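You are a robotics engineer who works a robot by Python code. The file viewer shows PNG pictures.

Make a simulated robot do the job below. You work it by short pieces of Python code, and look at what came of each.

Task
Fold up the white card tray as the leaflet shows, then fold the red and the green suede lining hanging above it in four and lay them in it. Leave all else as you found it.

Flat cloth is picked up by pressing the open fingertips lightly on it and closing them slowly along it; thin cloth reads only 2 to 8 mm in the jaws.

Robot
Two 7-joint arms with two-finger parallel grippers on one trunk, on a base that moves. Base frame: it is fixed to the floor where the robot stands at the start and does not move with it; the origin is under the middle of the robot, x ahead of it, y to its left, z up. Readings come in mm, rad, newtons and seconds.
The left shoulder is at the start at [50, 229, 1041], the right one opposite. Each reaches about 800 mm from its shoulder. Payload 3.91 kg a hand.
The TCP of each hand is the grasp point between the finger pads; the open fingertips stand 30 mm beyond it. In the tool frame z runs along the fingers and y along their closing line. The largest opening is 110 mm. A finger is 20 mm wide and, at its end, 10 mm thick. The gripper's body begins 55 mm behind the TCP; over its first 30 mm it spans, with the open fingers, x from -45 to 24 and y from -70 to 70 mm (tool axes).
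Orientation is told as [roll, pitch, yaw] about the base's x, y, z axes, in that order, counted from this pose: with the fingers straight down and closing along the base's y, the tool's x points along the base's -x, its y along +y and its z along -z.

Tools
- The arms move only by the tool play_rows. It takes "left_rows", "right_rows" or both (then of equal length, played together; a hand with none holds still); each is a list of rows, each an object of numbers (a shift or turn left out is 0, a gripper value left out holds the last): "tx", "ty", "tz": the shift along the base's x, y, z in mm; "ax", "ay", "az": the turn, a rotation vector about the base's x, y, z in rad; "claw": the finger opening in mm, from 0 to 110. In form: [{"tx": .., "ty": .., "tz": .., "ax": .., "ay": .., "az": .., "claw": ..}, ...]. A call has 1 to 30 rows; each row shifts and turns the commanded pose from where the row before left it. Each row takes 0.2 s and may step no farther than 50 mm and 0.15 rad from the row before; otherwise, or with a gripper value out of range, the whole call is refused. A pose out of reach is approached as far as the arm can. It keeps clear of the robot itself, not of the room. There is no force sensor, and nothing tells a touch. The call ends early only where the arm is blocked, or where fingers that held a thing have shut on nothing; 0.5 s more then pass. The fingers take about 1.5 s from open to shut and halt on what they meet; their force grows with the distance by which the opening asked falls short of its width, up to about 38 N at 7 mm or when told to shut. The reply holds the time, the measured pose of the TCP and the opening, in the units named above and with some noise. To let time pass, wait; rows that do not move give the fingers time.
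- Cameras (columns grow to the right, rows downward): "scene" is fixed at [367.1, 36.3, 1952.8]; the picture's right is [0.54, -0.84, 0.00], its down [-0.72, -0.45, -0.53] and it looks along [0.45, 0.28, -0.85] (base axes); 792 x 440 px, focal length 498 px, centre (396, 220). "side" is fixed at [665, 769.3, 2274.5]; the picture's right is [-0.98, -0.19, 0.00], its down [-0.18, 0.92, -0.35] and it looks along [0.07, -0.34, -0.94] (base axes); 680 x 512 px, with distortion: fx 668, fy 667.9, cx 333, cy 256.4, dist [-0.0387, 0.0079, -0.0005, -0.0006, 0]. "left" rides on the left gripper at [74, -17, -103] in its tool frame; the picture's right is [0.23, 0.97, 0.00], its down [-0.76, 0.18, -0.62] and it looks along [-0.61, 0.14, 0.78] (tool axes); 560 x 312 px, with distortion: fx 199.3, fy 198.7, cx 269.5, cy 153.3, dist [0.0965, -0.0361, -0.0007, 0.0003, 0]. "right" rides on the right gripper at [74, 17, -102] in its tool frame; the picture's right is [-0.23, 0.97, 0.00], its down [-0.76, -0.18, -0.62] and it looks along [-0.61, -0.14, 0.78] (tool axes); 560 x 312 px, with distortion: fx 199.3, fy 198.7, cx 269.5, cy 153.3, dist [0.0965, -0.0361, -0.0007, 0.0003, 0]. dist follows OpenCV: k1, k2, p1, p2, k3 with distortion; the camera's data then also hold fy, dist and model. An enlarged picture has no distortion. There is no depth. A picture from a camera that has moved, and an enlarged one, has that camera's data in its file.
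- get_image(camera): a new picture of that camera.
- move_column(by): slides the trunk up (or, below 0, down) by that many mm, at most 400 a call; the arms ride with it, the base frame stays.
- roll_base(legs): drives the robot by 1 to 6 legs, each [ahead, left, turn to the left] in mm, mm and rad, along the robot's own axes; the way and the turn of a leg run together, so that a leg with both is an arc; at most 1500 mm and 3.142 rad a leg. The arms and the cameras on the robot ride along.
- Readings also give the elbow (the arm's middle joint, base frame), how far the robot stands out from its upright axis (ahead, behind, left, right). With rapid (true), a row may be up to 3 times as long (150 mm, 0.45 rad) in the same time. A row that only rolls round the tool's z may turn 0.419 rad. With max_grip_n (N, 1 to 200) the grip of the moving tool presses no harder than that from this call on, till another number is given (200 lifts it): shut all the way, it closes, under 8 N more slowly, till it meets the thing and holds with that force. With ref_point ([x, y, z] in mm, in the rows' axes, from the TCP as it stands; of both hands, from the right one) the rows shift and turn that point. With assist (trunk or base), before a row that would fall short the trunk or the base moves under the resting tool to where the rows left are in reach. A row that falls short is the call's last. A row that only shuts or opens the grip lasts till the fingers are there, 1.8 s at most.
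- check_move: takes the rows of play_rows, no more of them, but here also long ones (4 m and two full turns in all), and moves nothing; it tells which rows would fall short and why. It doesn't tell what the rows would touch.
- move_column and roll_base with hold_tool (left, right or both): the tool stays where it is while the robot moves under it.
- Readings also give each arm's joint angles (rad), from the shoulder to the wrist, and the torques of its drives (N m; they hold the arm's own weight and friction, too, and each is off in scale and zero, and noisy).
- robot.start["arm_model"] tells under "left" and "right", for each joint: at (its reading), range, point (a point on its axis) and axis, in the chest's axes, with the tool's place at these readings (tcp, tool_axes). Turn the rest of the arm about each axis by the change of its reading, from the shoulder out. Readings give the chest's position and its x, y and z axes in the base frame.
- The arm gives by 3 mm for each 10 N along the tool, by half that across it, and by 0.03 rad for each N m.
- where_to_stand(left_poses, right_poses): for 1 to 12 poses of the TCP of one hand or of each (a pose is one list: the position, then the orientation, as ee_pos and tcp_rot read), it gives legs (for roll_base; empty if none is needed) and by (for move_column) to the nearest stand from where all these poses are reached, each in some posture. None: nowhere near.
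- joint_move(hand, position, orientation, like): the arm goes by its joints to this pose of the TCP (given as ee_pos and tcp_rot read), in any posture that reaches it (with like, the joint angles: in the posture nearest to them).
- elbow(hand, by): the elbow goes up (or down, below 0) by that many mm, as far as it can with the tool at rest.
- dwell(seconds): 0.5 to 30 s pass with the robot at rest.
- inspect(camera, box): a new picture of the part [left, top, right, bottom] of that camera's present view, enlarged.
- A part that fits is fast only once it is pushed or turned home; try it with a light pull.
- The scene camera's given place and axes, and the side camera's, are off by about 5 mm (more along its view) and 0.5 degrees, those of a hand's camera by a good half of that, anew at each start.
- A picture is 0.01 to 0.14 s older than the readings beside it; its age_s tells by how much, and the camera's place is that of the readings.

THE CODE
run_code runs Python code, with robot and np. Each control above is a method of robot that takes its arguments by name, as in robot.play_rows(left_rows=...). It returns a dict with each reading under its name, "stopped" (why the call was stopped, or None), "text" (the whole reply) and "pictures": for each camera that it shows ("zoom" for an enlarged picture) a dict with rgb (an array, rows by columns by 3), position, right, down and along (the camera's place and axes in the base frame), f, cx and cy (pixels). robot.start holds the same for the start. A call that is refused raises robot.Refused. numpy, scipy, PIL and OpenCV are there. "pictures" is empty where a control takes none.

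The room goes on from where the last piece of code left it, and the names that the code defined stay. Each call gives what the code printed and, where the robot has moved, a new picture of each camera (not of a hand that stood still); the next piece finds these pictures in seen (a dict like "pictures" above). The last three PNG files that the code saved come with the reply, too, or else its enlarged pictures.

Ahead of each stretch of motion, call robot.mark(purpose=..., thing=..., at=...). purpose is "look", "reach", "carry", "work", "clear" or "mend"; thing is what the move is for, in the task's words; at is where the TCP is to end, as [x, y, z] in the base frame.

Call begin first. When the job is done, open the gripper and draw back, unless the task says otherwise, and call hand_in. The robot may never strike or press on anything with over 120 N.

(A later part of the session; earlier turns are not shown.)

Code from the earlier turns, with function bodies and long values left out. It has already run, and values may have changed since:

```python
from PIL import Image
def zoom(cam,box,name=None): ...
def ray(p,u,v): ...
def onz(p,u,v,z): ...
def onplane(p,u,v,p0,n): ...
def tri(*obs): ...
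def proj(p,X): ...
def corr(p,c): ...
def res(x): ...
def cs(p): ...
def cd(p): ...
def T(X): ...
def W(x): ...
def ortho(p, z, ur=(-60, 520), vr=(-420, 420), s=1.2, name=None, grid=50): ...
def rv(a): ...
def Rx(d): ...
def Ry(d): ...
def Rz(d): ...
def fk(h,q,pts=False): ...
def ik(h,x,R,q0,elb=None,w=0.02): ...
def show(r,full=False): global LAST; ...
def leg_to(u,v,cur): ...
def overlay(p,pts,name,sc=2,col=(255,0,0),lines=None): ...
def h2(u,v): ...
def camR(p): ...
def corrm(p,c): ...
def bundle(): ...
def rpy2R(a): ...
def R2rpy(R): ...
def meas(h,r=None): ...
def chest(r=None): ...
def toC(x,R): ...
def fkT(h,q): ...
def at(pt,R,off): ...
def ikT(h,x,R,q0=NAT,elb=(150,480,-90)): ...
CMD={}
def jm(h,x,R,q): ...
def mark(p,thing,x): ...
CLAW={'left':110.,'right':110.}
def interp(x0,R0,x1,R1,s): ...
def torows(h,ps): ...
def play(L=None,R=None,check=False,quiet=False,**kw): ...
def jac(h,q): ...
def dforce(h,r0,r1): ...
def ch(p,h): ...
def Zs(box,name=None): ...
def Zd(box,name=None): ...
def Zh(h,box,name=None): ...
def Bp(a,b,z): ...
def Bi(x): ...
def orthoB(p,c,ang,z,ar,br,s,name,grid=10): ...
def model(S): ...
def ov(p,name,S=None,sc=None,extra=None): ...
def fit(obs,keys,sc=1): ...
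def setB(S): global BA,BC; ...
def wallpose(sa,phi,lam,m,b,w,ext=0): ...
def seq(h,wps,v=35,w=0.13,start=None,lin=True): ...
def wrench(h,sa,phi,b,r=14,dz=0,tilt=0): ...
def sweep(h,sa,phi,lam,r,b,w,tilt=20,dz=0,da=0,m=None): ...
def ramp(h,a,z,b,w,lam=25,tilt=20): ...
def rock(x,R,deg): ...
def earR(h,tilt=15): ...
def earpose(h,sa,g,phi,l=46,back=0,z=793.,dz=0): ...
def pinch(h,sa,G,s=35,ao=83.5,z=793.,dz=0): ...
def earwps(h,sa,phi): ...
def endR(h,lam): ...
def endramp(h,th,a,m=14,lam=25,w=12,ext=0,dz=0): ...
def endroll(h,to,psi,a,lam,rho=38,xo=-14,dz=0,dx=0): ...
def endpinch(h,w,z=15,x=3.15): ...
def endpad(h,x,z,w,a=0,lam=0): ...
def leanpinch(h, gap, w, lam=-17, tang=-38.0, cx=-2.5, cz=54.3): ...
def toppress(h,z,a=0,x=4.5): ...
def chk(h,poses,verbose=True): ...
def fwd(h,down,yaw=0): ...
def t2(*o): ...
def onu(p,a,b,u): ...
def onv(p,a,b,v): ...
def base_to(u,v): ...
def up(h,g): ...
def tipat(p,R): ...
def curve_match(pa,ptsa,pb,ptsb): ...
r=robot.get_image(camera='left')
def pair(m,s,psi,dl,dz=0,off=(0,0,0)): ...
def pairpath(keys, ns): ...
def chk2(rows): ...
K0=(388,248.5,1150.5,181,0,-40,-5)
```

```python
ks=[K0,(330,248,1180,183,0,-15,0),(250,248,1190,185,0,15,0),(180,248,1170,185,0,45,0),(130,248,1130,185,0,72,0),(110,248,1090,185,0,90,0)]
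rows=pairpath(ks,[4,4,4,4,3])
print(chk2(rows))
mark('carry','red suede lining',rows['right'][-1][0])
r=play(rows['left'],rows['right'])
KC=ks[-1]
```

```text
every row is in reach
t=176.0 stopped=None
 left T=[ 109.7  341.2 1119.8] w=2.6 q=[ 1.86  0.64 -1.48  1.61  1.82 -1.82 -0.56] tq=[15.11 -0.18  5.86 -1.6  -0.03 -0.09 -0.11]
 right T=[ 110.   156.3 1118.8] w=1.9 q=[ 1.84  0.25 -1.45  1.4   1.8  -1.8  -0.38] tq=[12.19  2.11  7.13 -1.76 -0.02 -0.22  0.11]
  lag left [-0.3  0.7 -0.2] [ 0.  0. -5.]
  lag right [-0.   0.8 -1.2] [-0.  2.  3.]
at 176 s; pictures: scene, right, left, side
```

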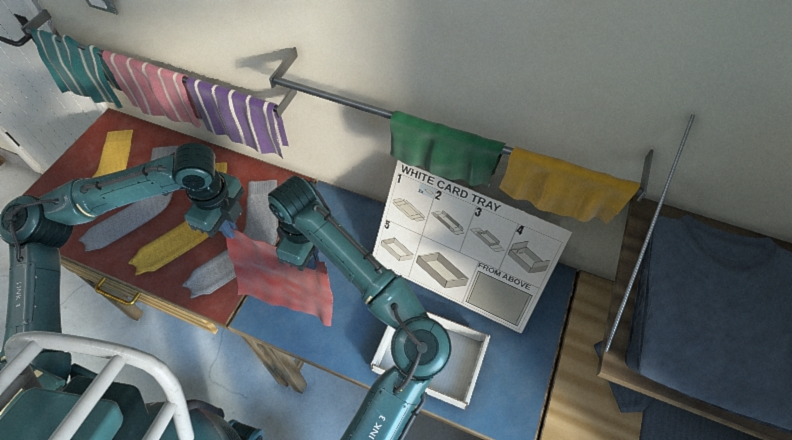

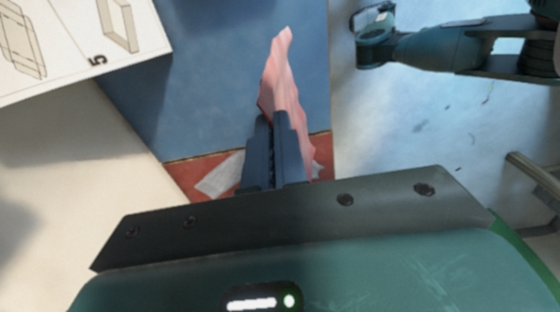

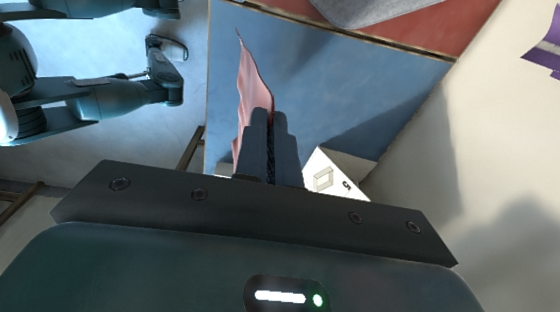

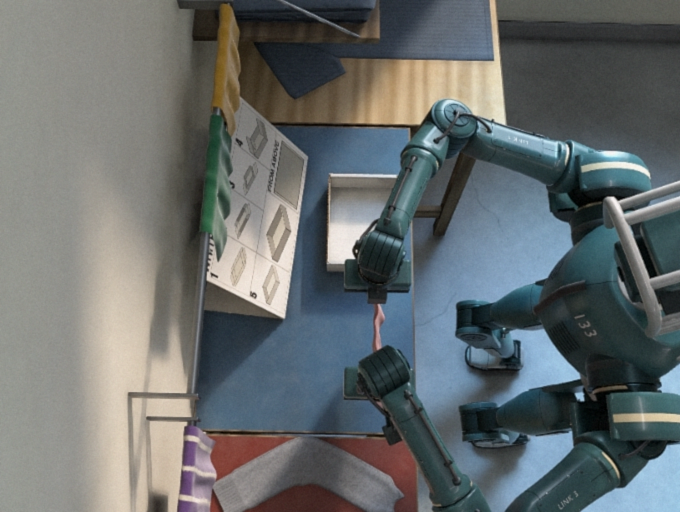

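```python
ps=Zs([190,200,370,340],'s.png')
pl=Zh('left',[180,10,350,190],'l.png')
pr=Zh('right',[200,10,370,190],'r.png')
```

```text
at 180 s; pictures: s.png, l.png, r.png
```

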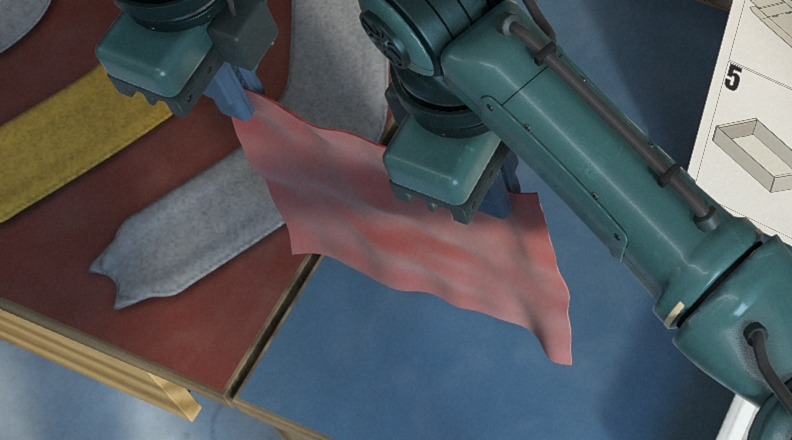

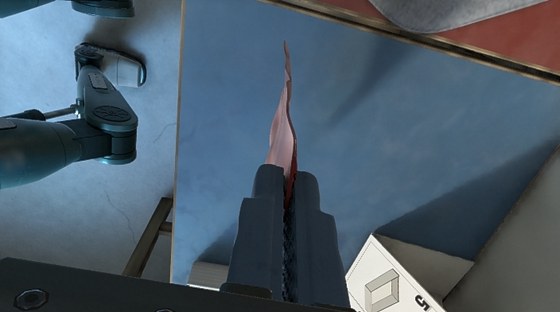

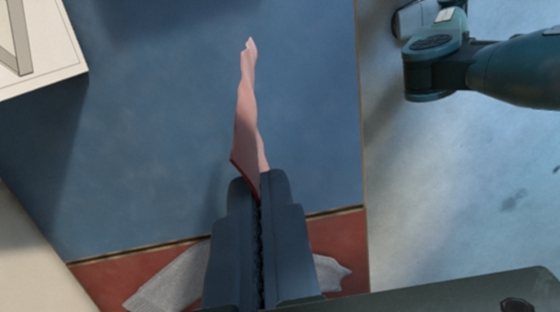

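```python
ps=Zs([215,215,350,330],'s.png')
pl2=Zh('left',[240,90,300,160],'l2.png')
pl=Zh('left',[180,10,350,190])
pr=Zh('right',[200,10,370,190])
pr2=Zh('right',[240,90,300,160],'r2.png')
```

```text
at 184 s; pictures: s.png, l2.png, r2.png
```

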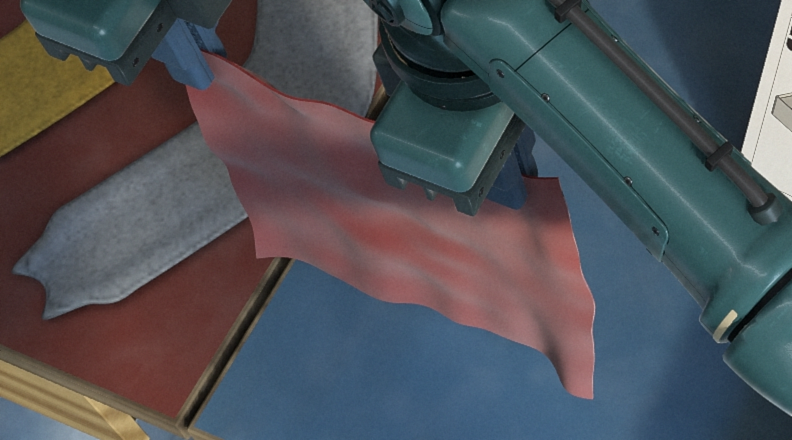

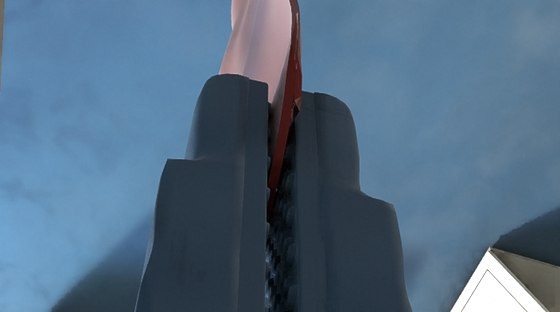

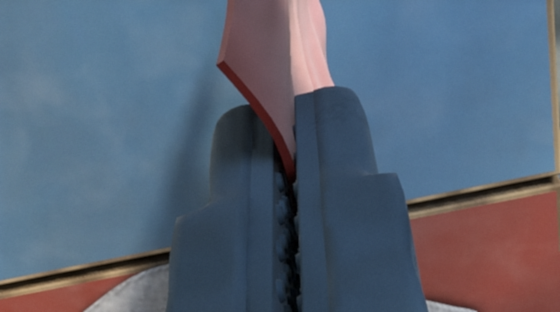

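```python
Image.fromarray(pl['rgb']).save('l.png');Image.fromarray(pr['rgb']).save('r.png')
for nm,px in (('botL',(257,258)),('botR',(593,399)),('topR',(559,178)),('leftedge_top',(187,88)),('hem near L',(225,59)),('hem mid',(290,95)),('hem mid2',(370,120)),('bot mid',(400,302)),('bot mid2',(470,326))):
    print(nm,[np.round(onu(ps,*px,u)) for u in (100,110,120)])
print('topR',t2((ps,559,178),(pr2,218,63)))
print('left corner in jaws',[np.round(onv(pl2,272,222,v)) for v in (345,350,355)])
print('right hem in jaws',[np.round(onv(pr2,294,178,v)) for v in (146,)])
```

```text
botL [array([100., 374., 843.]), array([110., 389., 810.]), array([120., 405., 778.])]
botR [array([100., 136., 834.]), array([110., 145., 801.]), array([120., 153., 768.])]
topR [array([ 100.,  121., 1142.]), array([ 110.,  129., 1118.]), array([ 120.,  137., 1094.])]
leftedge_top [array([ 100.,  350., 1076.]), array([ 110.,  365., 1050.]), array([ 120.,  380., 1024.])]
hem near L [array([ 100.,  310., 1132.]), array([ 110.,  324., 1108.]), array([ 120.,  337., 1084.])]
hem mid [array([ 100.,  276., 1118.]), array([ 110.,  288., 1094.]), array([ 120.,  301., 1069.])]
hem mid2 [array([ 100.,  228., 1125.]), array([ 110.,  239., 1101.]), array([ 120.,  250., 1076.])]
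bot mid [array([100., 264., 869.]), array([110., 277., 838.]), array([120., 289., 806.])]
bot mid2 [array([100., 215., 877.]), array([110., 225., 846.]), array([120., 236., 814.])]
topR (array([ 111.7,  130.3, 1114. ]), [0.2, 0.2])
left corner in jaws [array([ 108.,  345., 1119.]), array([ 107.,  350., 1126.]), array([ 106.,  355., 1134.])]
right hem in jaws [array([ 105.,  146., 1120.])]
at 184 s; pictures: l.png, r.png
```

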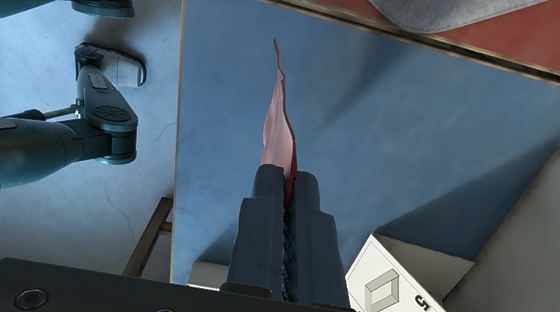

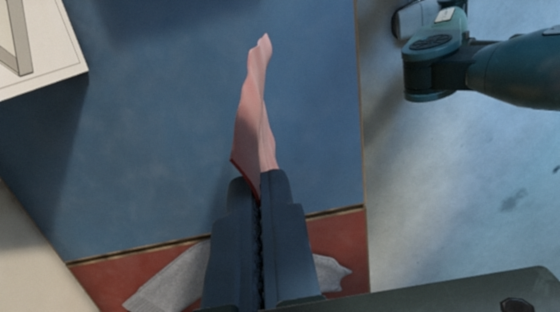

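```python
print('botL',t2((ps,257,258),(pl,275,38)))
print('botR',t2((ps,593,399),(pr,266,34)))
print(meas('left'),meas('right'))
```

```text
botL (array([ 94. , 362.7, 865.7]), [1.0, 1.0])
botR (array([ 92.9, 132.6, 854.9]), [1.8, 1.8])
(array([ 109.69,  341.2 , 1119.8 ]), array([[ 0.,  1.,  0.],
       [ 1., -0.,  0.],
       [ 0.,  0., -1.]])) (array([ 110.  ,  156.29, 1118.8 ]), array([[ 0., -1., -0.],
       [-1., -0., -0.],
       [-0.,  0., -1.]]))
at 184 s; pictures: none, as the robot has not moved
```

```python
mark('carry','red suede lining',CMD['right'][0]+np.array([-2,-107,0]))
r=base_to(-360,70)
```

```text
leg [-1.742034605577571, -107.73614098869106, -0.00240595528550247]
t=186.2 stopped=None
 left T=[ 108.8  231.9 1120.3] w=2.6 q=[ 1.86  0.64 -1.48  1.61  1.82 -1.82 -0.56] tq=[14.4  -1.    5.72 -2.02  0.01 -0.17 -0.14]
 right T=[ 108.5   47.3 1119. ] w=1.9 q=[ 1.84  0.25 -1.45  1.4   1.8  -1.8  -0.38] tq=[11.87  2.45  7.19 -2.03  0.1  -0.13  0.04]
chest [-359.78   69.16 1153.2 ] 0.05023067751832855
at 186 s; pictures: scene, right, left, side
```

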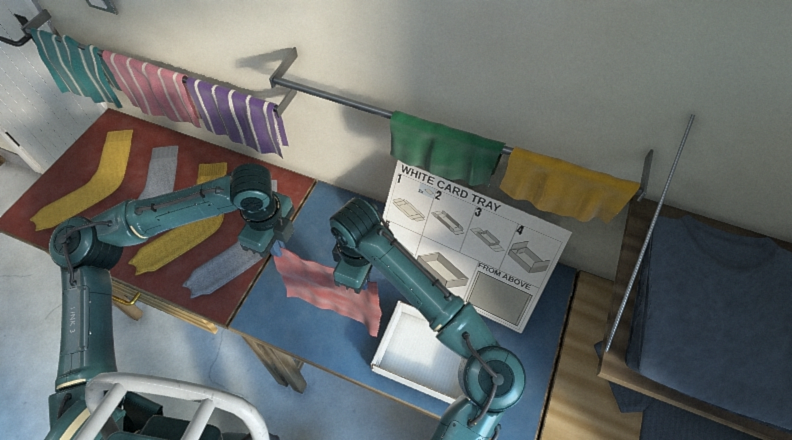

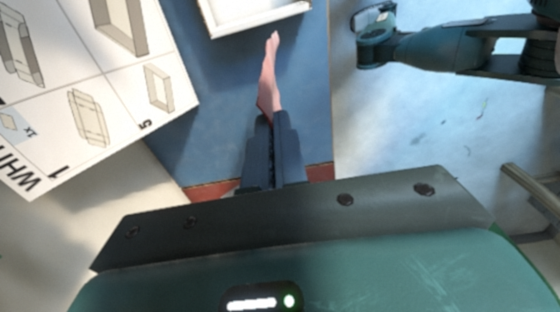

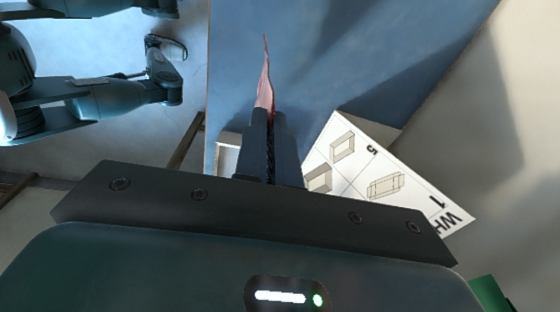

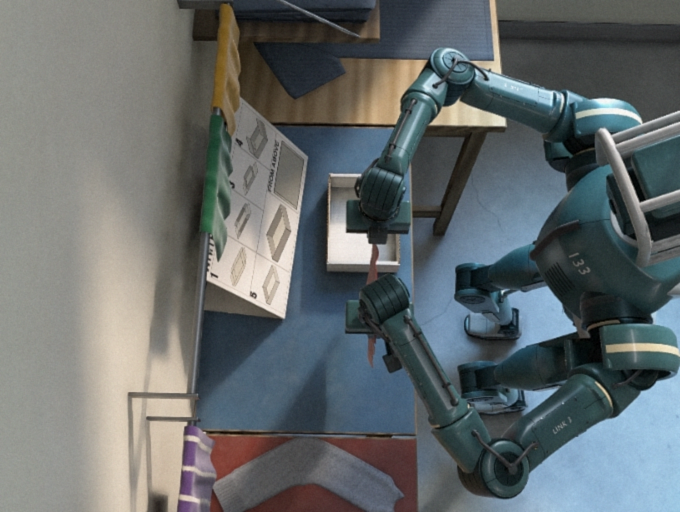

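```python
k0=(108.6,139.6,1089.6,185,0,90,0)
ks=[k0,(100,125,1078,189,-45,90,-5),(87,78,1030,192,-90,90,-9),(87,90,1012,192,-90,90,-9),(87,168,1001,192,-90,90,-9),(87,215,946,192,-90,90,-9),(87,250,892,192,-90,95,-9)]
rows=pairpath(ks,[6,6,2,3,3,3])
t=chk2(rows);print(t)
rest=[ks[-1],(87,205,865,192,-90,110,-7),(87,160,825,192,-90,122,-4),(87,139,796,192,-90,125,0)]
rr=pairpath(rest,[2,2,2])
print(chk2({h:rows[h]+rr[h] for h in rows}))
if t.startswith('every'):
    mark('work','red suede lining',rows['right'][-1][0])
    r=play(rows['left'],rows['right']);KC=ks[-1]
```

```text
every row is in reach
every row is in reach
t=192.8 stopped=None
 left T=[182.7 246.9 917.6] w=2.6 q=[ 1.5   0.53 -1.6   1.36  1.47 -1.56 -2.31] tq=[17.45 -0.2   5.95 -0.71 -0.23 -0.01 -0.15]
 right T=[ -9.3 246.7 927.3] w=1.9 q=[ 1.66 -0.25 -1.77  1.39  1.69 -1.28  1.62] tq=[10.16  2.27  7.72 -0.51  0.45 -0.04  0.09]
  lag left [-0.3 -0.4  0.2] [-5.  3. -0.]
  lag right [-0.3 -0.7  0.9] [-0. -0.  3.]
at 193 s; pictures: scene, right, left, side
```

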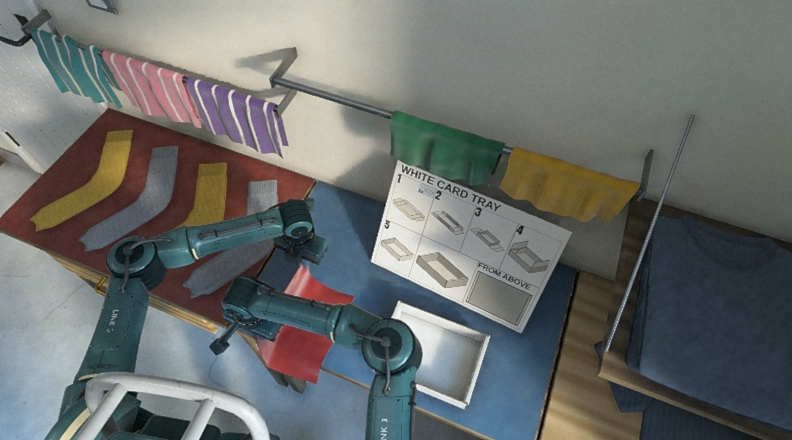

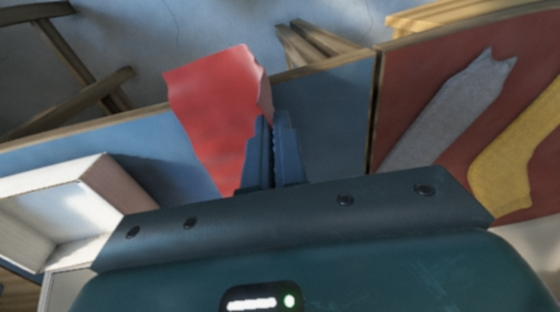

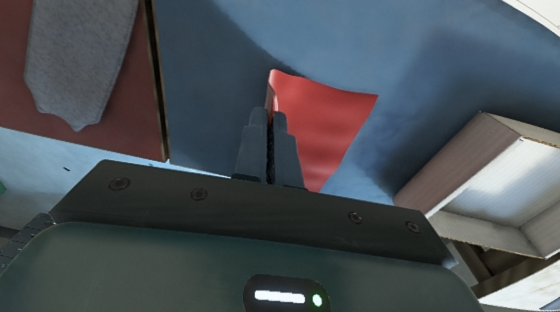

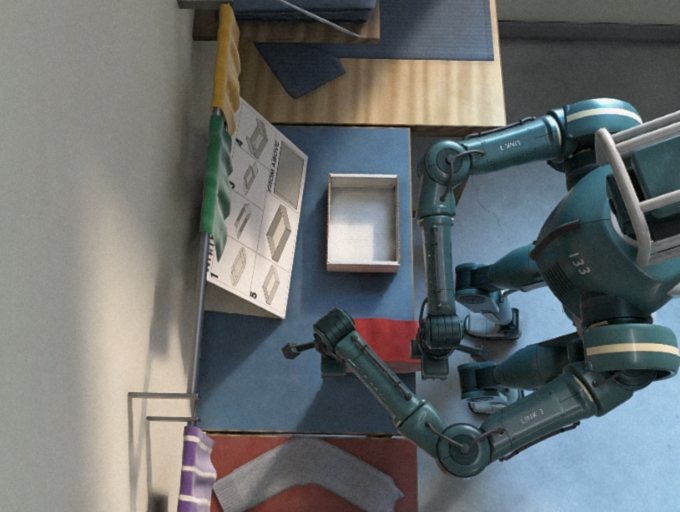

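```python
ps=Zs([235,250,385,395],'s.png')
pl=Zh('left',[240,50,400,200],'l.png')
pr=Zh('right',[140,30,310,200],'r.png')
```

```text
at 193 s; pictures: s.png, l.png, r.png
```

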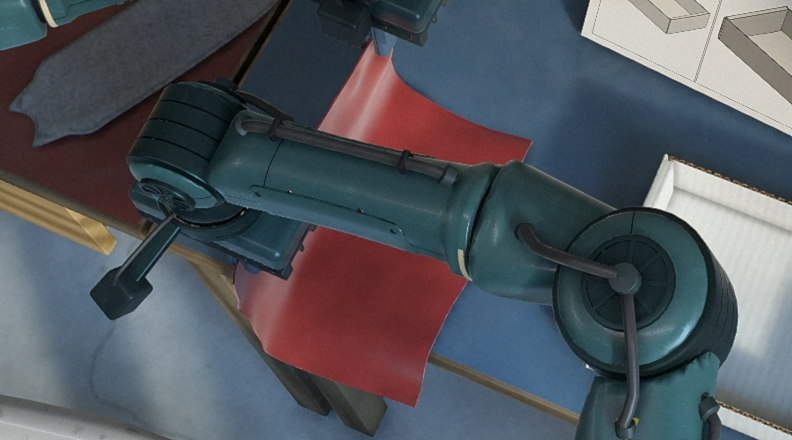

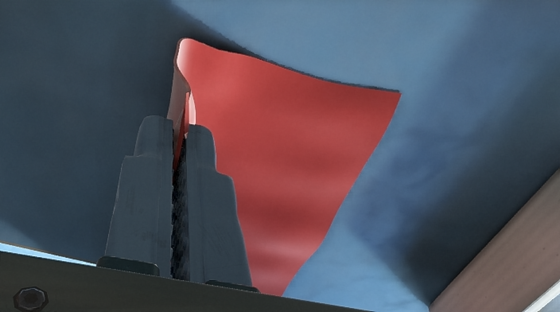

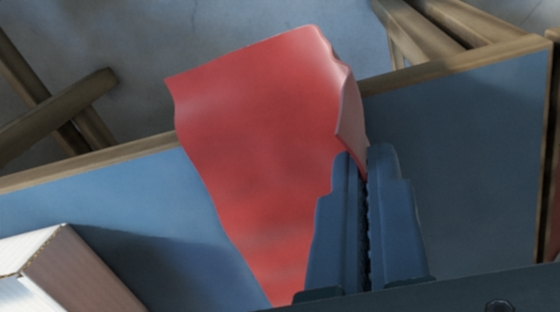

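```python
print('far corner',t2((ps,533,140),(pl,401,92)), T(onz(pl,401,92,782)).round(1), T(onz(ps,533,140,782)).round(1))
print('near corner',t2((ps,415,407),(pr,164,79)))
for px in ((176,130),(182,148),(205,190),(235,250),(272,305)): print('hem R',T(onz(pr,*px,782)).round(1))
for px in ((370,150),(335,215),(322,245),(285,295)): print('hem L',T(onz(pl,*px,782)).round(1))
for px in ((350,85),(300,72),(250,60)): print('far edge L',T(onz(pl,*px,782)).round(1))
for px in ((240,50),(305,26)): print('near edge R',[T(onz(pr,*px,z)).round(1) for z in (770,780,790)])
for px in ((100,150),(500,43)): print('table edge',T(onz(pr,*px,780)).round(1))
```

```text
far corner (array([191.9, 128.3, 780. ]), [0.8, 0.8]) [191.8 129.9 782. ] [191.8 127.3 782. ]
near corner (array([-33.3, 126.3, 747.3]), [1.9, 1.9])
hem R [ -5.7 132.  782. ]
hem R [  7.2 129.2 782. ]
hem R [ 42.8 128.2 782. ]
hem R [104.4 124.1 782. ]
hem R [180.4 127.9 782. ]
hem L [153.9 128.  782. ]
hem L [101.5 125.4 782. ]
hem L [ 73.4 121.9 782. ]
hem L [ 14.3 126.5 782. ]
far edge L [188.2 158.8 782. ]
far edge L [188.  188.4 782. ]
far edge L [187.2 217.3 782. ]
near edge R [array([-39.8, 190.6, 770. ]), array([-41.4, 193.1, 780. ]), array([-43.1, 195.6, 790. ])]
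near edge R [array([-42.9, 234.6, 770. ]), array([-44.4, 235.4, 780. ]), array([-45.9, 236.2, 790. ])]
table edge [ -5.3  75.  780. ]
table edge [ -5.2 352.4 780. ]
at 193 s; pictures: none, as the robot has not moved
```

```python
ks=[KC,(86,216,872,192,-89.5,108,-6),(85,181,835,192,-88.8,120,-3),(84,158,796,192,-88.2,125,0)]
rows=pairpath(ks,[3,3,4])
t=chk2(rows);print(t)
if t.startswith('every'):
    mark('work','red suede lining',rows['right'][-1][0])
    r=play(rows['left'],rows['right']);KC=ks[-1]
    ps=Zs([235,250,385,395],'s.png')
    pl=Zh('left',[140,40,380,200],'l.png')
    pr=Zh('right',[170,30,410,200],'r.png')
```

```text
every row is in reach
t=195.3 stopped=None
 left T=[180.2 143.4 820.4] w=2.6 q=[ 1.34 -0.14 -1.88  0.7   1.26 -1.71 -2.21] tq=[17.78 -1.08  3.   -1.54 -0.78 -0.24 -0.1 ]
 right T=[-12.  137.1 821.2] w=1.9 q=[ 1.37  0.36 -1.94  1.86  1.25 -0.6   1.56] tq=[ 9.29 -0.42  7.02  3.05  0.32  0.46  0.08]
  lag left [-0.3 -0.4 -0.2] [0. 0. 1.]
  lag right [-0.6 -0.7  0.6] [ 2.  2. -1.]
at 195 s; pictures: scene, right, left, side, s.png, l.png, r.png
```

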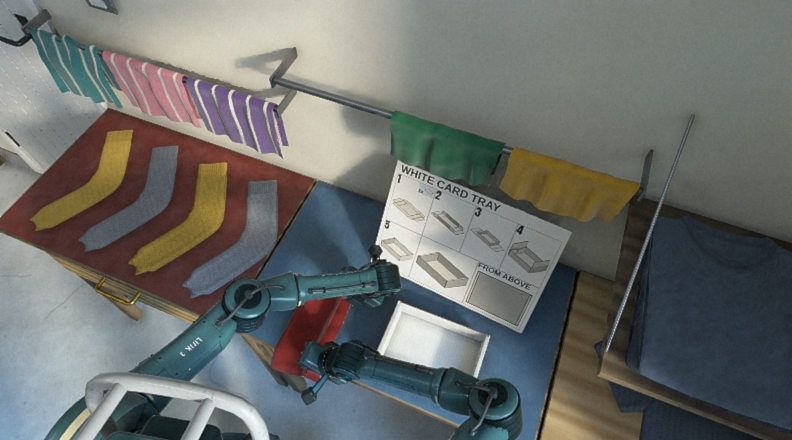

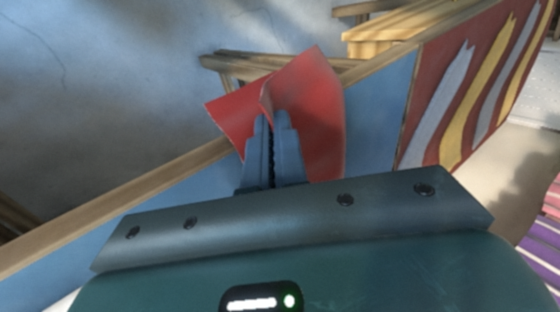

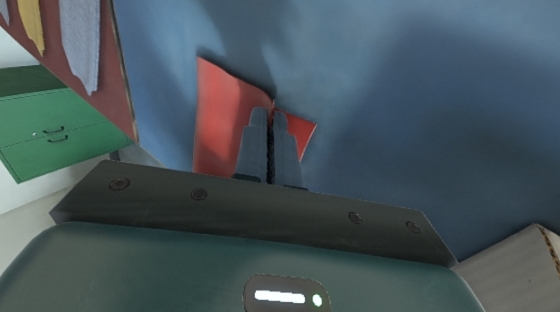

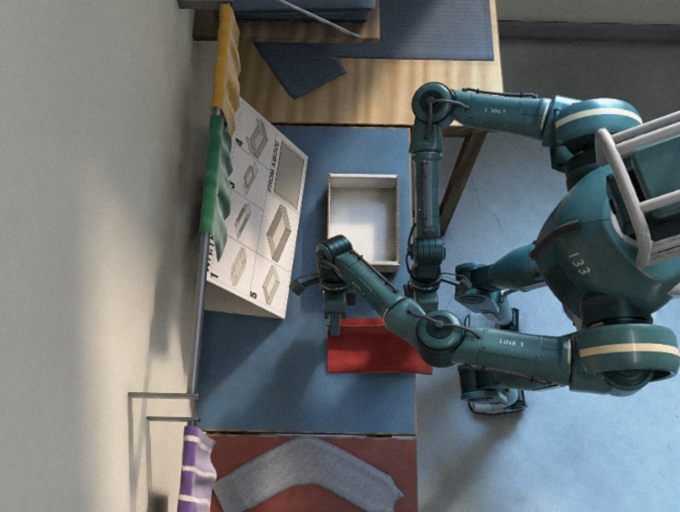

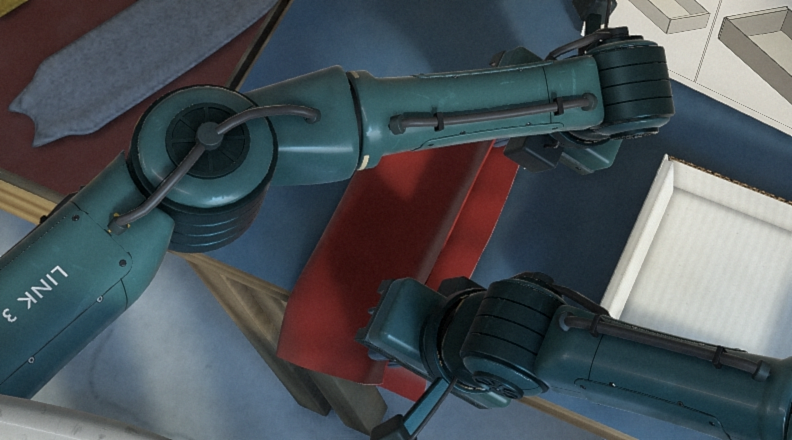

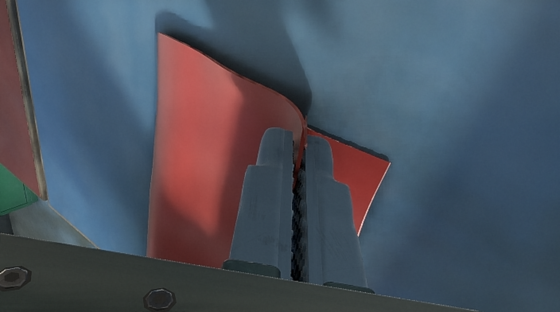

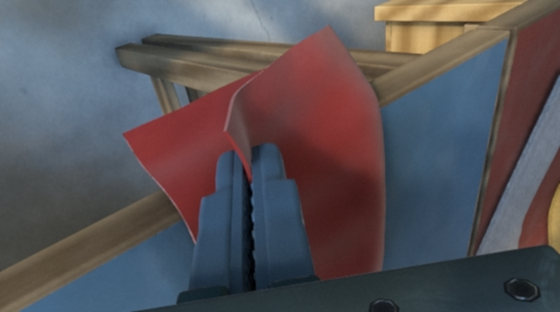

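```python
print('far corner',T(onz(pl,391,162,782)).round(1))
print('fold far',[T(onz(pl,158,32,z)).round(1) for z in (782,786,790)])
print('near corner',t2((ps,420,400),(pr,123,134)))
print('fold near',t2((ps,277,358),(pr,331,25)))
pd=Zd([300,290,450,400])
ortho(pd,784,ur=(-70,230),vr=(90,300),s=3,name='o.png',grid=20)
```

```text
far corner [189.6 130.  782. ]
fold far [array([189.2, 254.4, 782. ]), array([191.2, 249.8, 786. ]), array([193.1, 245.2, 790. ])]
near corner (array([-31.5, 122.2, 762.1]), [0.6, 0.6])
fold near (array([-43.7, 238.4, 766.5]), [2.6, 2.6])
at 195 s; pictures: o.png
```

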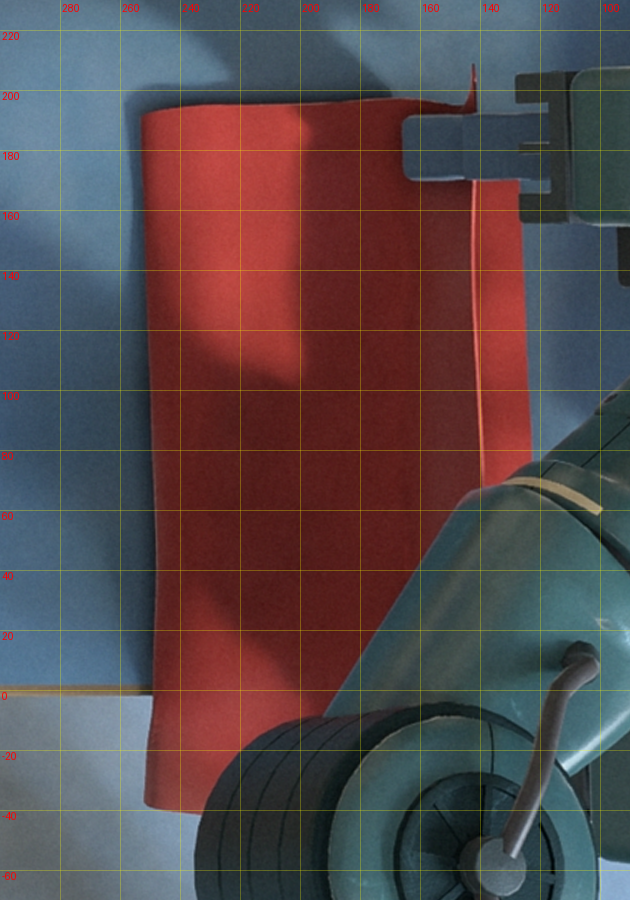

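```python
def lin_poses(a,b,n): return [interp(a[0],a[1],b[0],b[1],i/n) for i in range(1,n+1)]
Lr=(CMD['left'][0]+np.array([0,-25,45.]),CMD['left'][1]); Rr=(CMD['right'][0]+np.array([0,-25,45.]),CMD['right'][1])
Lw=(np.array([150,330,1000.]),fwd('left',80))
def test(h,down,yaw,v=188,tipz=760,tipu=-15):
    Rg=fwd(h,down,yaw)
    g_=(tipat([tipu,v,tipz],Rg),Rg)
    pre_=(g_[0]-Rg[:,2]*45+np.array([0,0,30]),Rg)
    if h=='right':
        a=[Rr]+lin_poses(Rr,pre_,8)+[g_]; b=[Lr]+lin_poses(Lr,Lw,5)+[Lw]*4
        rows={'right':[p+(44,) for p in a],'left':[p+(44,) for p in b]}
    else:
        Rw=(np.array([0,-150,1000.]),fwd('right',80))
        mid=(np.array([100,260,950.]),Rz(-45)@fwd('left',80))
        a=[Lr]+lin_poses(Lr,mid,4)+lin_poses(mid,pre_,6)+[g_]; b=[Rr]+lin_poses(Rr,Rw,4)+[Rw]*7
        rows={'left':[p+(44,) for p in a],'right':[p+(44,) for p in b]}
    return chk2(rows)[:260].replace('\n',' ')
for h,yaws in (('right',(0,20,40,60)),('left',(0,-20,-40))):
    for yaw in yaws:
        for down in (45,35,25,10):
            t=test(h,down,yaw);print(h,yaw,down,t)
            if not t.startswith('every'): break
```

```text
right 0 45 right hand would fall short: row 9 (row 9: the arm would meet the robot's body; short by 5.0 mm and 0.087 rad; another posture of the arm reaches the last pose; with assist the robot looks for a place from which the rows are in reach)
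right 20 45 every row is in reach
right 20 35 every row is in reach
right 20 25 right hand would fall short: row 8, 9, 10 (row 8: the arm would meet the robot's body; short by 3.0 mm and 0.07 rad; another posture of the arm reaches the last pose; with assist the robot looks for a place from which the rows are in reach)
right 40 45 every row is in reach
right 40 35 every row is in reach
right 40 25 every row is in reach
right 40 10 every row is in reach
right 60 45 every row is in reach
right 60 35 every row is in reach
right 60 25 every row is in reach
right 60 10 every row is in reach
left 0 45 left hand would fall short: row 11 (row 11: the arm would meet the robot's body; short by 8.0 mm and 0.035 rad; another posture of the arm reaches the last pose; with assist the robot looks for a place from which the rows are in reach)
left -20 45 left hand would fall short: row 10, 11 (row 10: joint 4 at its end (1 is at the shoulder); short by 16.0 mm and 0.052 rad; another posture of the arm reaches the last pose; with assist the robot looks for a place from which the rows are in reach)
left -40 45 every row is in reach
left -40 35 every row is in reach
left -40 25 every row is in reach
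left -40 10 every row is in reach
at 195 s; pictures: scene, side
```

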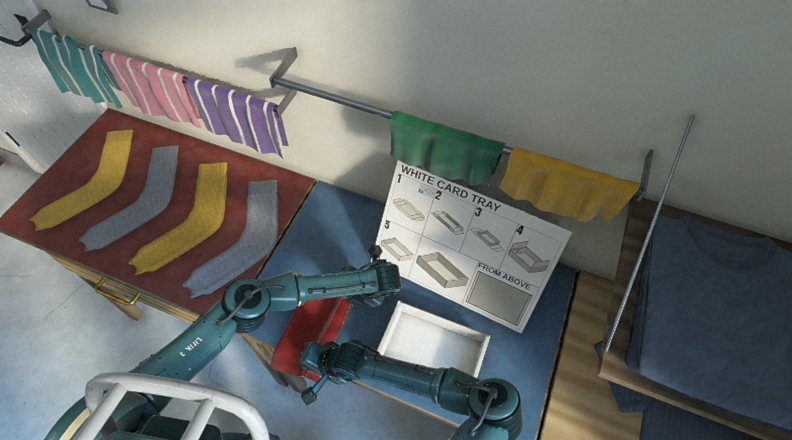

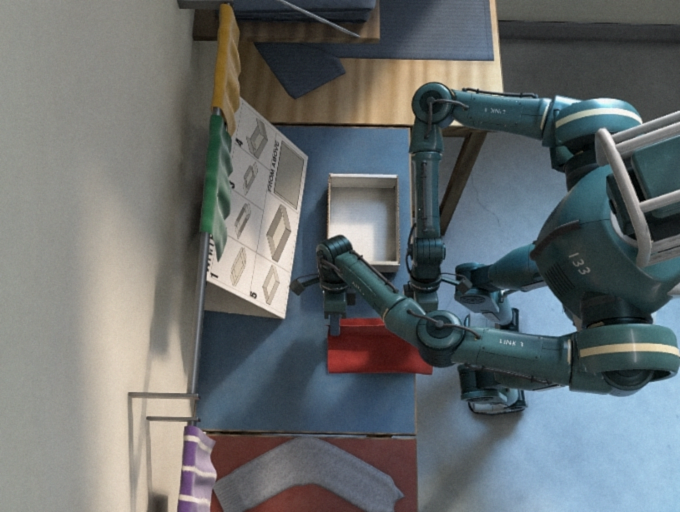

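```python
def Rb(dl,beta,psi=0): return Rz(psi)@Ry(dl)@Rz(beta)@fwd('right',0)
print(Rb(30,20)[:,2].round(2),Rb(30,20)[:,1].round(2))
def test2(dl,beta,v=188):
    Rg=Rb(dl,beta)
    g_=(tipat([-12,v,762],Rg),Rg)
    pre_=(g_[0]-Rg[:,2]*45+np.array([0,0,10]),Rg)
    a=[Rr]+lin_poses(Rr,pre_,8)+[g_]
    for tip,d in (([-10,v,795],dl),([30,v,900],60),([80,v,1020],90),([70,40,1060],90),([60,-105,1040],90),([60,-105,990],90),([185,-105,882],85),([82,-105,797],72)):
        a.append((tipat(tip,Rb(d,beta)),Rb(d,beta)))
    b=[Lr]+lin_poses(Lr,Lw,5);b+=[Lw]*(len(a)-len(b))
    rows={'right':[p+(44,) for p in a],'left':[p+(44,) for p in b]}
    return chk2(rows)[:260].replace('\n',' ')
for beta in (10,15,20,25,30):
    for dl in (45,40,35,30,25,20,10):
        t=test2(dl,beta);print(beta,dl,t)
        if not t.startswith('every'): break
```

```text
[ 0.81  0.34 -0.47] [-0.5   0.   -0.87]
10 45 every row is in reach
10 40 every row is in reach
10 35 right hand would fall short: row 9 (row 9: the arm would meet the robot's body; short by 6.0 mm and 0.122 rad; another posture of the arm reaches the last pose; with assist the robot looks for a place from which the rows are in reach)
15 45 every row is in reach
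15 40 every row is in reach
15 35 right hand would fall short: row 9 (row 9: the arm would meet the robot's body; short by 3.0 mm and 0.07 rad; another posture of the arm reaches the last pose; with assist the robot looks for a place from which the rows are in reach)
20 45 every row is in reach
20 40 every row is in reach
20 35 every row is in reach
20 30 right hand would fall short: row 9 (row 9: the arm would meet the robot's body; short by 8.0 mm and 0.192 rad; another posture of the arm reaches the last pose; with assist the robot looks for a place from which the rows are in reach)
25 45 every row is in reach
25 40 every row is in reach
25 35 every row is in reach
25 30 right hand would fall short: row 9 (row 9: the arm would meet the robot's body; short by 4.0 mm and 0.087 rad; another posture of the arm reaches the last pose; with assist the robot looks for a place from which the rows are in reach)
30 45 every row is in reach
30 40 every row is in reach
30 35 every row is in reach
30 30 every row is in reach
30 25 right hand would fall short: row 9 (row 9: the arm would meet the robot's body; short by 4.0 mm and 0.105 rad; another posture of the arm reaches the last pose; with assist the robot looks for a place from which the rows are in reach)
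at 195 s; pictures: scene, side
```

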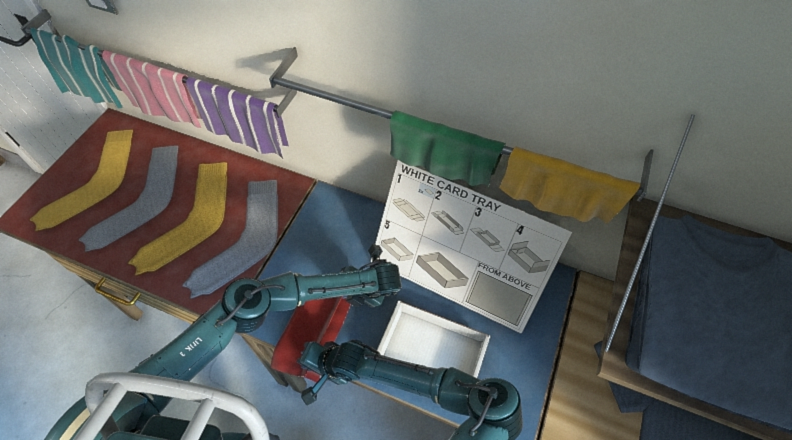

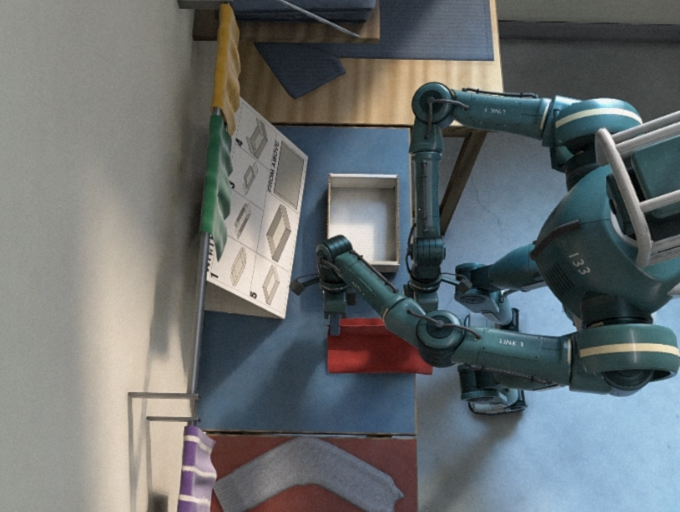

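```python
def release_rows(Lw,Rpre,claw_pre=56):
    xl,Rl=CMD['left'];xr,Rr_=CMD['right']
    L=seq('left',[(None,None,16,1),(None,None,16,2),(xl-Rl[:,2]*45,None,16,3),(xl-Rl[:,2]*60+[0,10,35],None,30,2),(Lw[0],Lw[1],44,12)])
    Rr2=seq('right',[(None,None,16,1),(None,None,16,2),(xr-Rr_[:,2]*45,None,16,3),(xr-Rr_[:,2]*55+[-25,5,5],None,30,2),(Rpre[0],Rpre[1],claw_pre,12)])
    return L,Rr2
Lw=(np.array([170,310,980.]),fwd('left',70))
Rp=Rb(40,20);Rpre=(tipat([-56,172,800],Rp),Rp)
L_,R_=release_rows(Lw,Rpre)
print(len(L_),len(R_))
for x_,Rm,c_ in R_[5:]:
    tip=x_+Rm[:,2]*30
    print(np.round(tip+Rm[:,1]*(c_/2+10)),np.round(tip-Rm[:,1]*(c_/2+10)),round(c_))
r=play(L_,R_,check=True)
```

```text
21 23
[-12. 144. 843.] [-11. 114. 823.] 16
[-24. 146. 852.] [-23. 111. 827.] 23
[-37. 149. 860.] [-35. 108. 832.] 30
[-43. 162. 861.] [-32.  98. 822.] 56
[-49. 165. 855.] [-29. 100. 820.] 56
[-55. 167. 848.] [-26. 102. 819.] 56
[-60. 168. 841.] [-24. 105. 819.] 56
[-65. 169. 833.] [-22. 109. 819.] 56
[-69. 170. 826.] [-20. 113. 819.] 56
[-73. 171. 819.] [-18. 118. 820.] 56
[-75. 171. 812.] [-17. 123. 821.] 56
[-78. 171. 805.] [-17. 129. 822.] 56
[-80. 171. 798.] [-18. 135. 824.] 56
[-81. 171. 792.] [-19. 142. 825.] 56
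[-81. 171. 786.] [-21. 149. 826.] 56
[-81. 171. 781.] [-24. 157. 828.] 56
[-81. 172. 775.] [-27. 164. 829.] 56
[-80. 172. 771.] [-32. 172. 829.] 56
every row is in reach
at 195 s; pictures: scene, side
```

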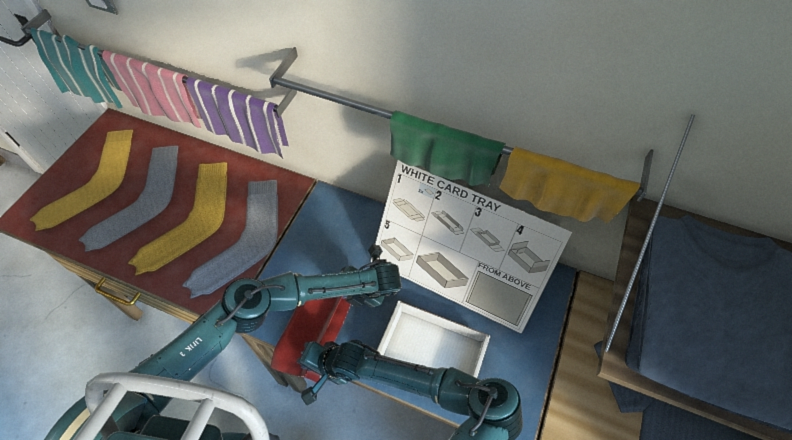

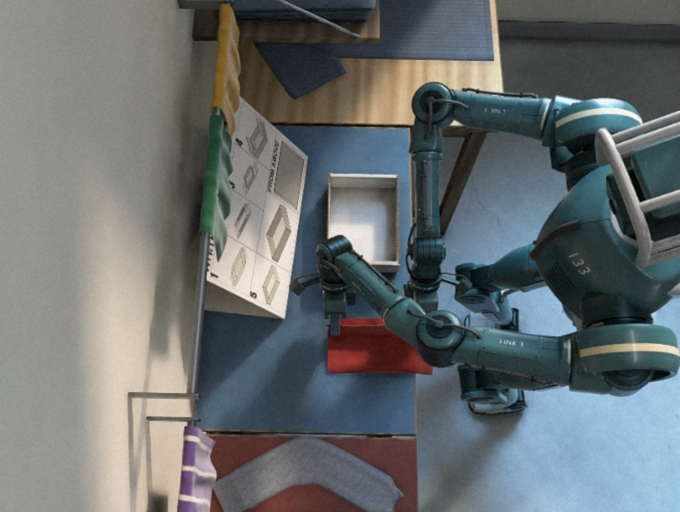

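```python
mark('clear','red suede lining',R_[7][0])
r=play(L_[:8],R_[:8],quiet=True)
mark('reach','red suede lining',R_[-1][0])
r=play(L_[8:],R_[8:])
pd=Zd([300,290,450,400])
ortho(pd,784,ur=(-70,230),vr=(90,300),s=3,name='o.png',grid=20)
ps=Zs([235,250,385,395],'s.png')
pr=Zh('right',[150,60,400,220],'r.png')
```

```text
lag left [-0.7 -0.4  0.5] [-4. -0.  1.]
  lag right [-0.6 -0.5  1. ] [ 3.  0. -3.]
t=201.4 stopped=None
 left T=[169.7 309.3 980.3] w=43.9 q=[ 1.5   0.9  -1.46  1.78  1.27 -1.41 -0.68] tq=[13.65  0.26  6.19 -0.49 -0.21  0.03 -0.18]
 right T=[-78.  160.9 819.8] w=56.4 q=[ 1.44 -0.27 -2.33  2.05  0.29 -1.59  1.01] tq=[ 7.7  -0.17  5.89  1.14 -0.55 -0.78  0.02]
  lag left [-0.3 -0.7  0.3] [ 0.  2. -4.]
  lag right [-0.4 -0.9  1.7] [-3. -2.  2.]
at 201 s; pictures: scene, right, left, side, o.png, s.png, r.png
```

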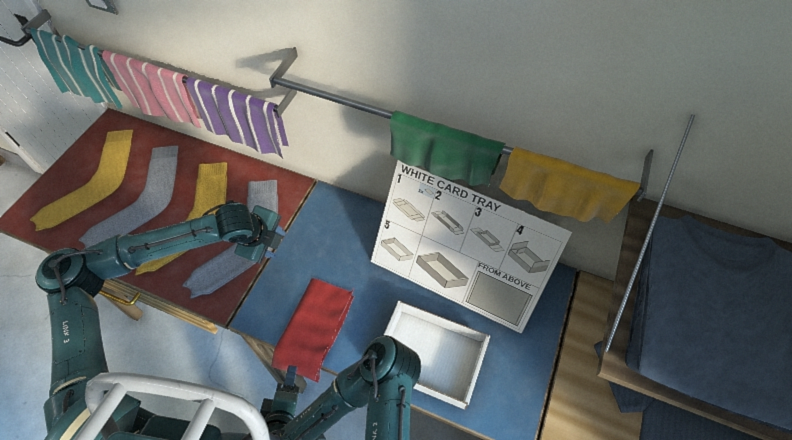

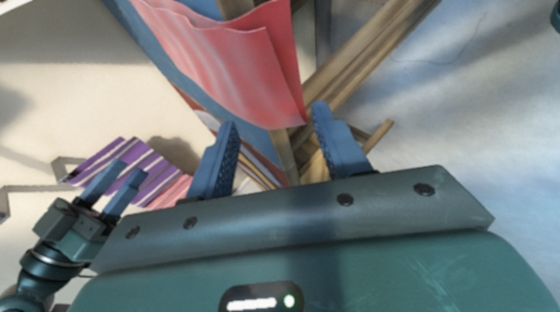

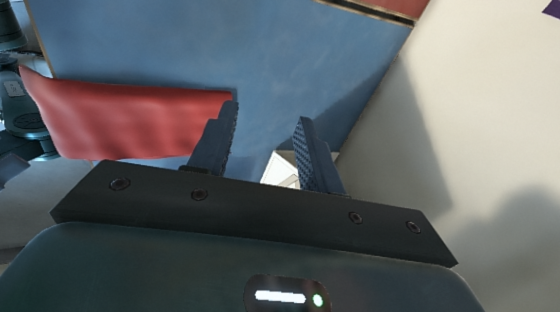

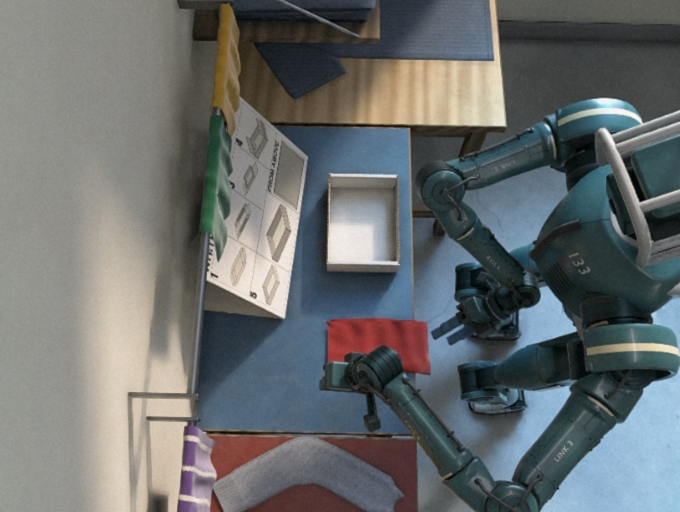

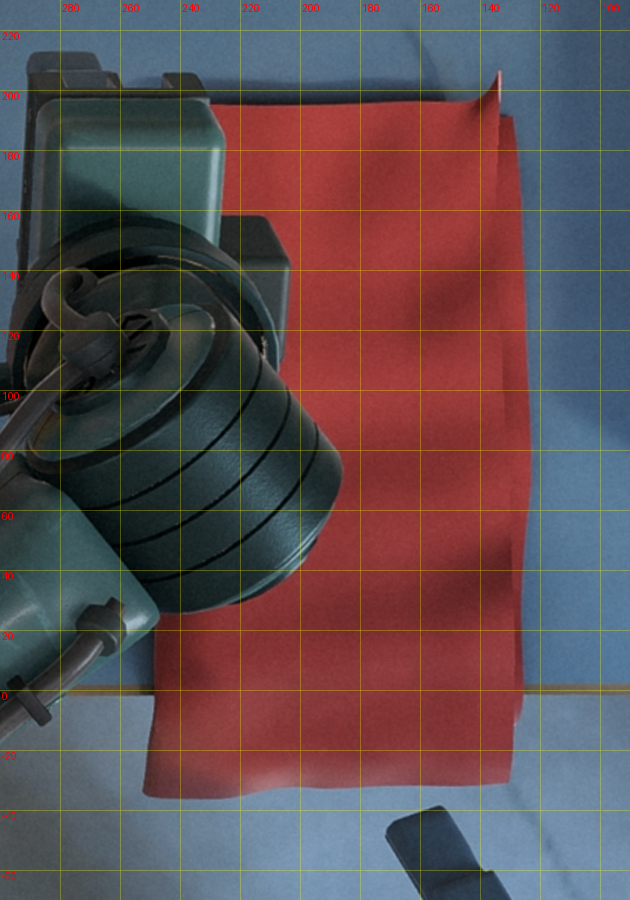

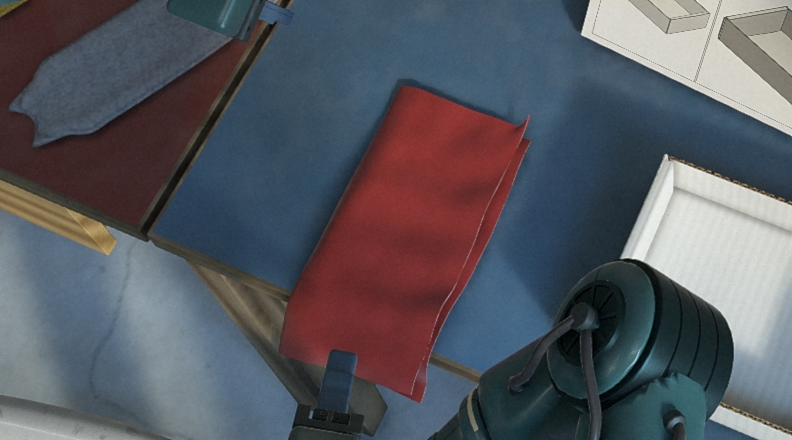

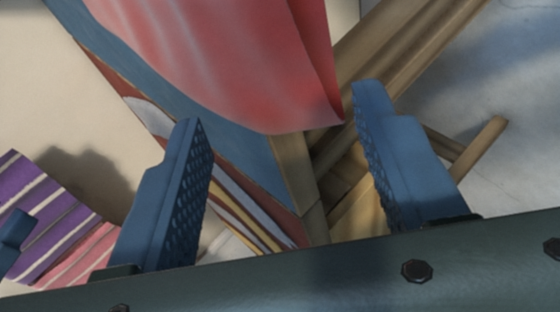

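```python
ps=Zs([262,335,335,392],'s.png')
pr=Zh('right',[190,0,350,150],'r.png')
ps2=Zs([325,272,375,310],'s2.png')
pd=Zd([390,305,450,385])
```

```text
at 201 s; pictures: s.png, r.png, s2.png
```

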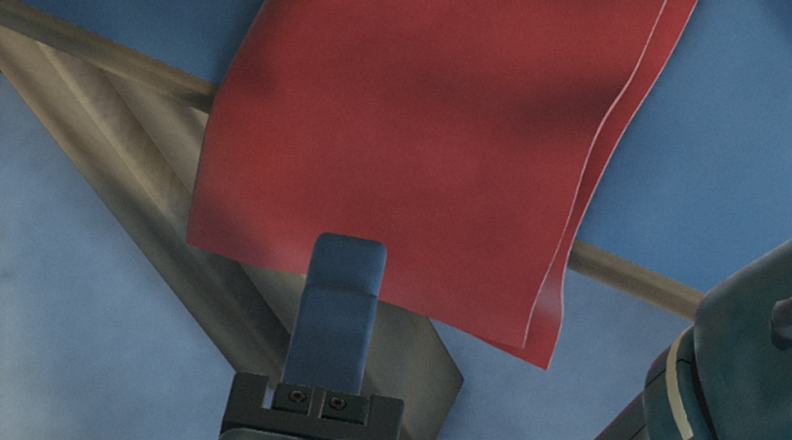

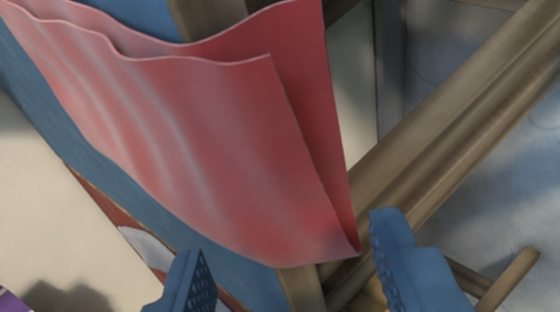

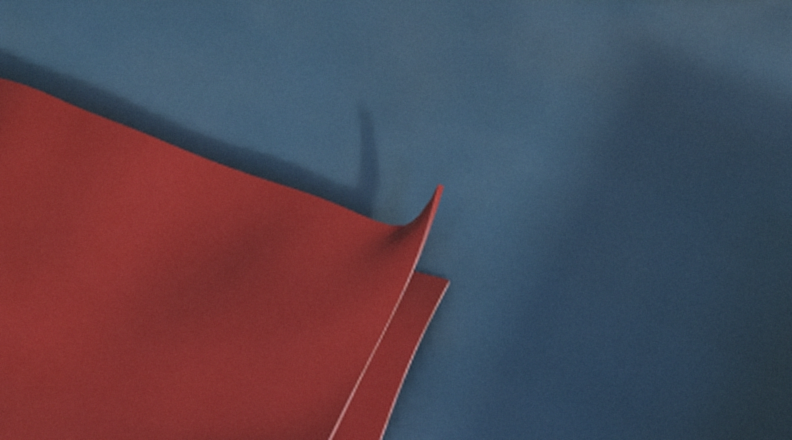

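```python
A1=t2((ps,547,369),(pr,321,-3));A2=t2((ps,525,348),(pr,269,54));A3=t2((ps,187,242),(pr,360,251))
print('lower hem corner',A1,'\nupper hem corner',A2,'\nfold corner',A3)
print('lower edge');_=curve_match(pr,[(324,40),(333,100),(345,160),(352,205)],ps,[(547,369),(480,339),(380,300),(305,275),(187,242)])
print('upper edge');_=curve_match(pr,[(285,95),(305,140),(330,195)],ps,[(525,348),(480,339),(380,300),(305,275),(187,242)])
pd2=Zd([315,308,345,332],'d.png')
```

```text
lower hem corner (array([-29.5, 124.7, 740.4]), [0.5, 0.5]) 
upper hem corner (array([-31.2, 127.9, 767.2]), [0.3, 0.3]) 
fold corner (array([-37.7, 247.5, 740.9]), [0.4, 0.4])
lower edge
(324, 40) [-29.7 136.9 741.6] 0.1
(333, 100) [-30.1 159.2 741.1] 0.1
(345, 160) [-30.9 189.7 738.7] 0.0
(352, 205) [-33.5 215.5 739.6] 0.1
upper edge
(285, 95) [-33.8 140.8 766.5] 0.1
(305, 140) [-33.9 162.  761.7] 0.0
(330, 195) [-34.6 195.9 754.1] 0.2
at 201 s; pictures: d.png
```

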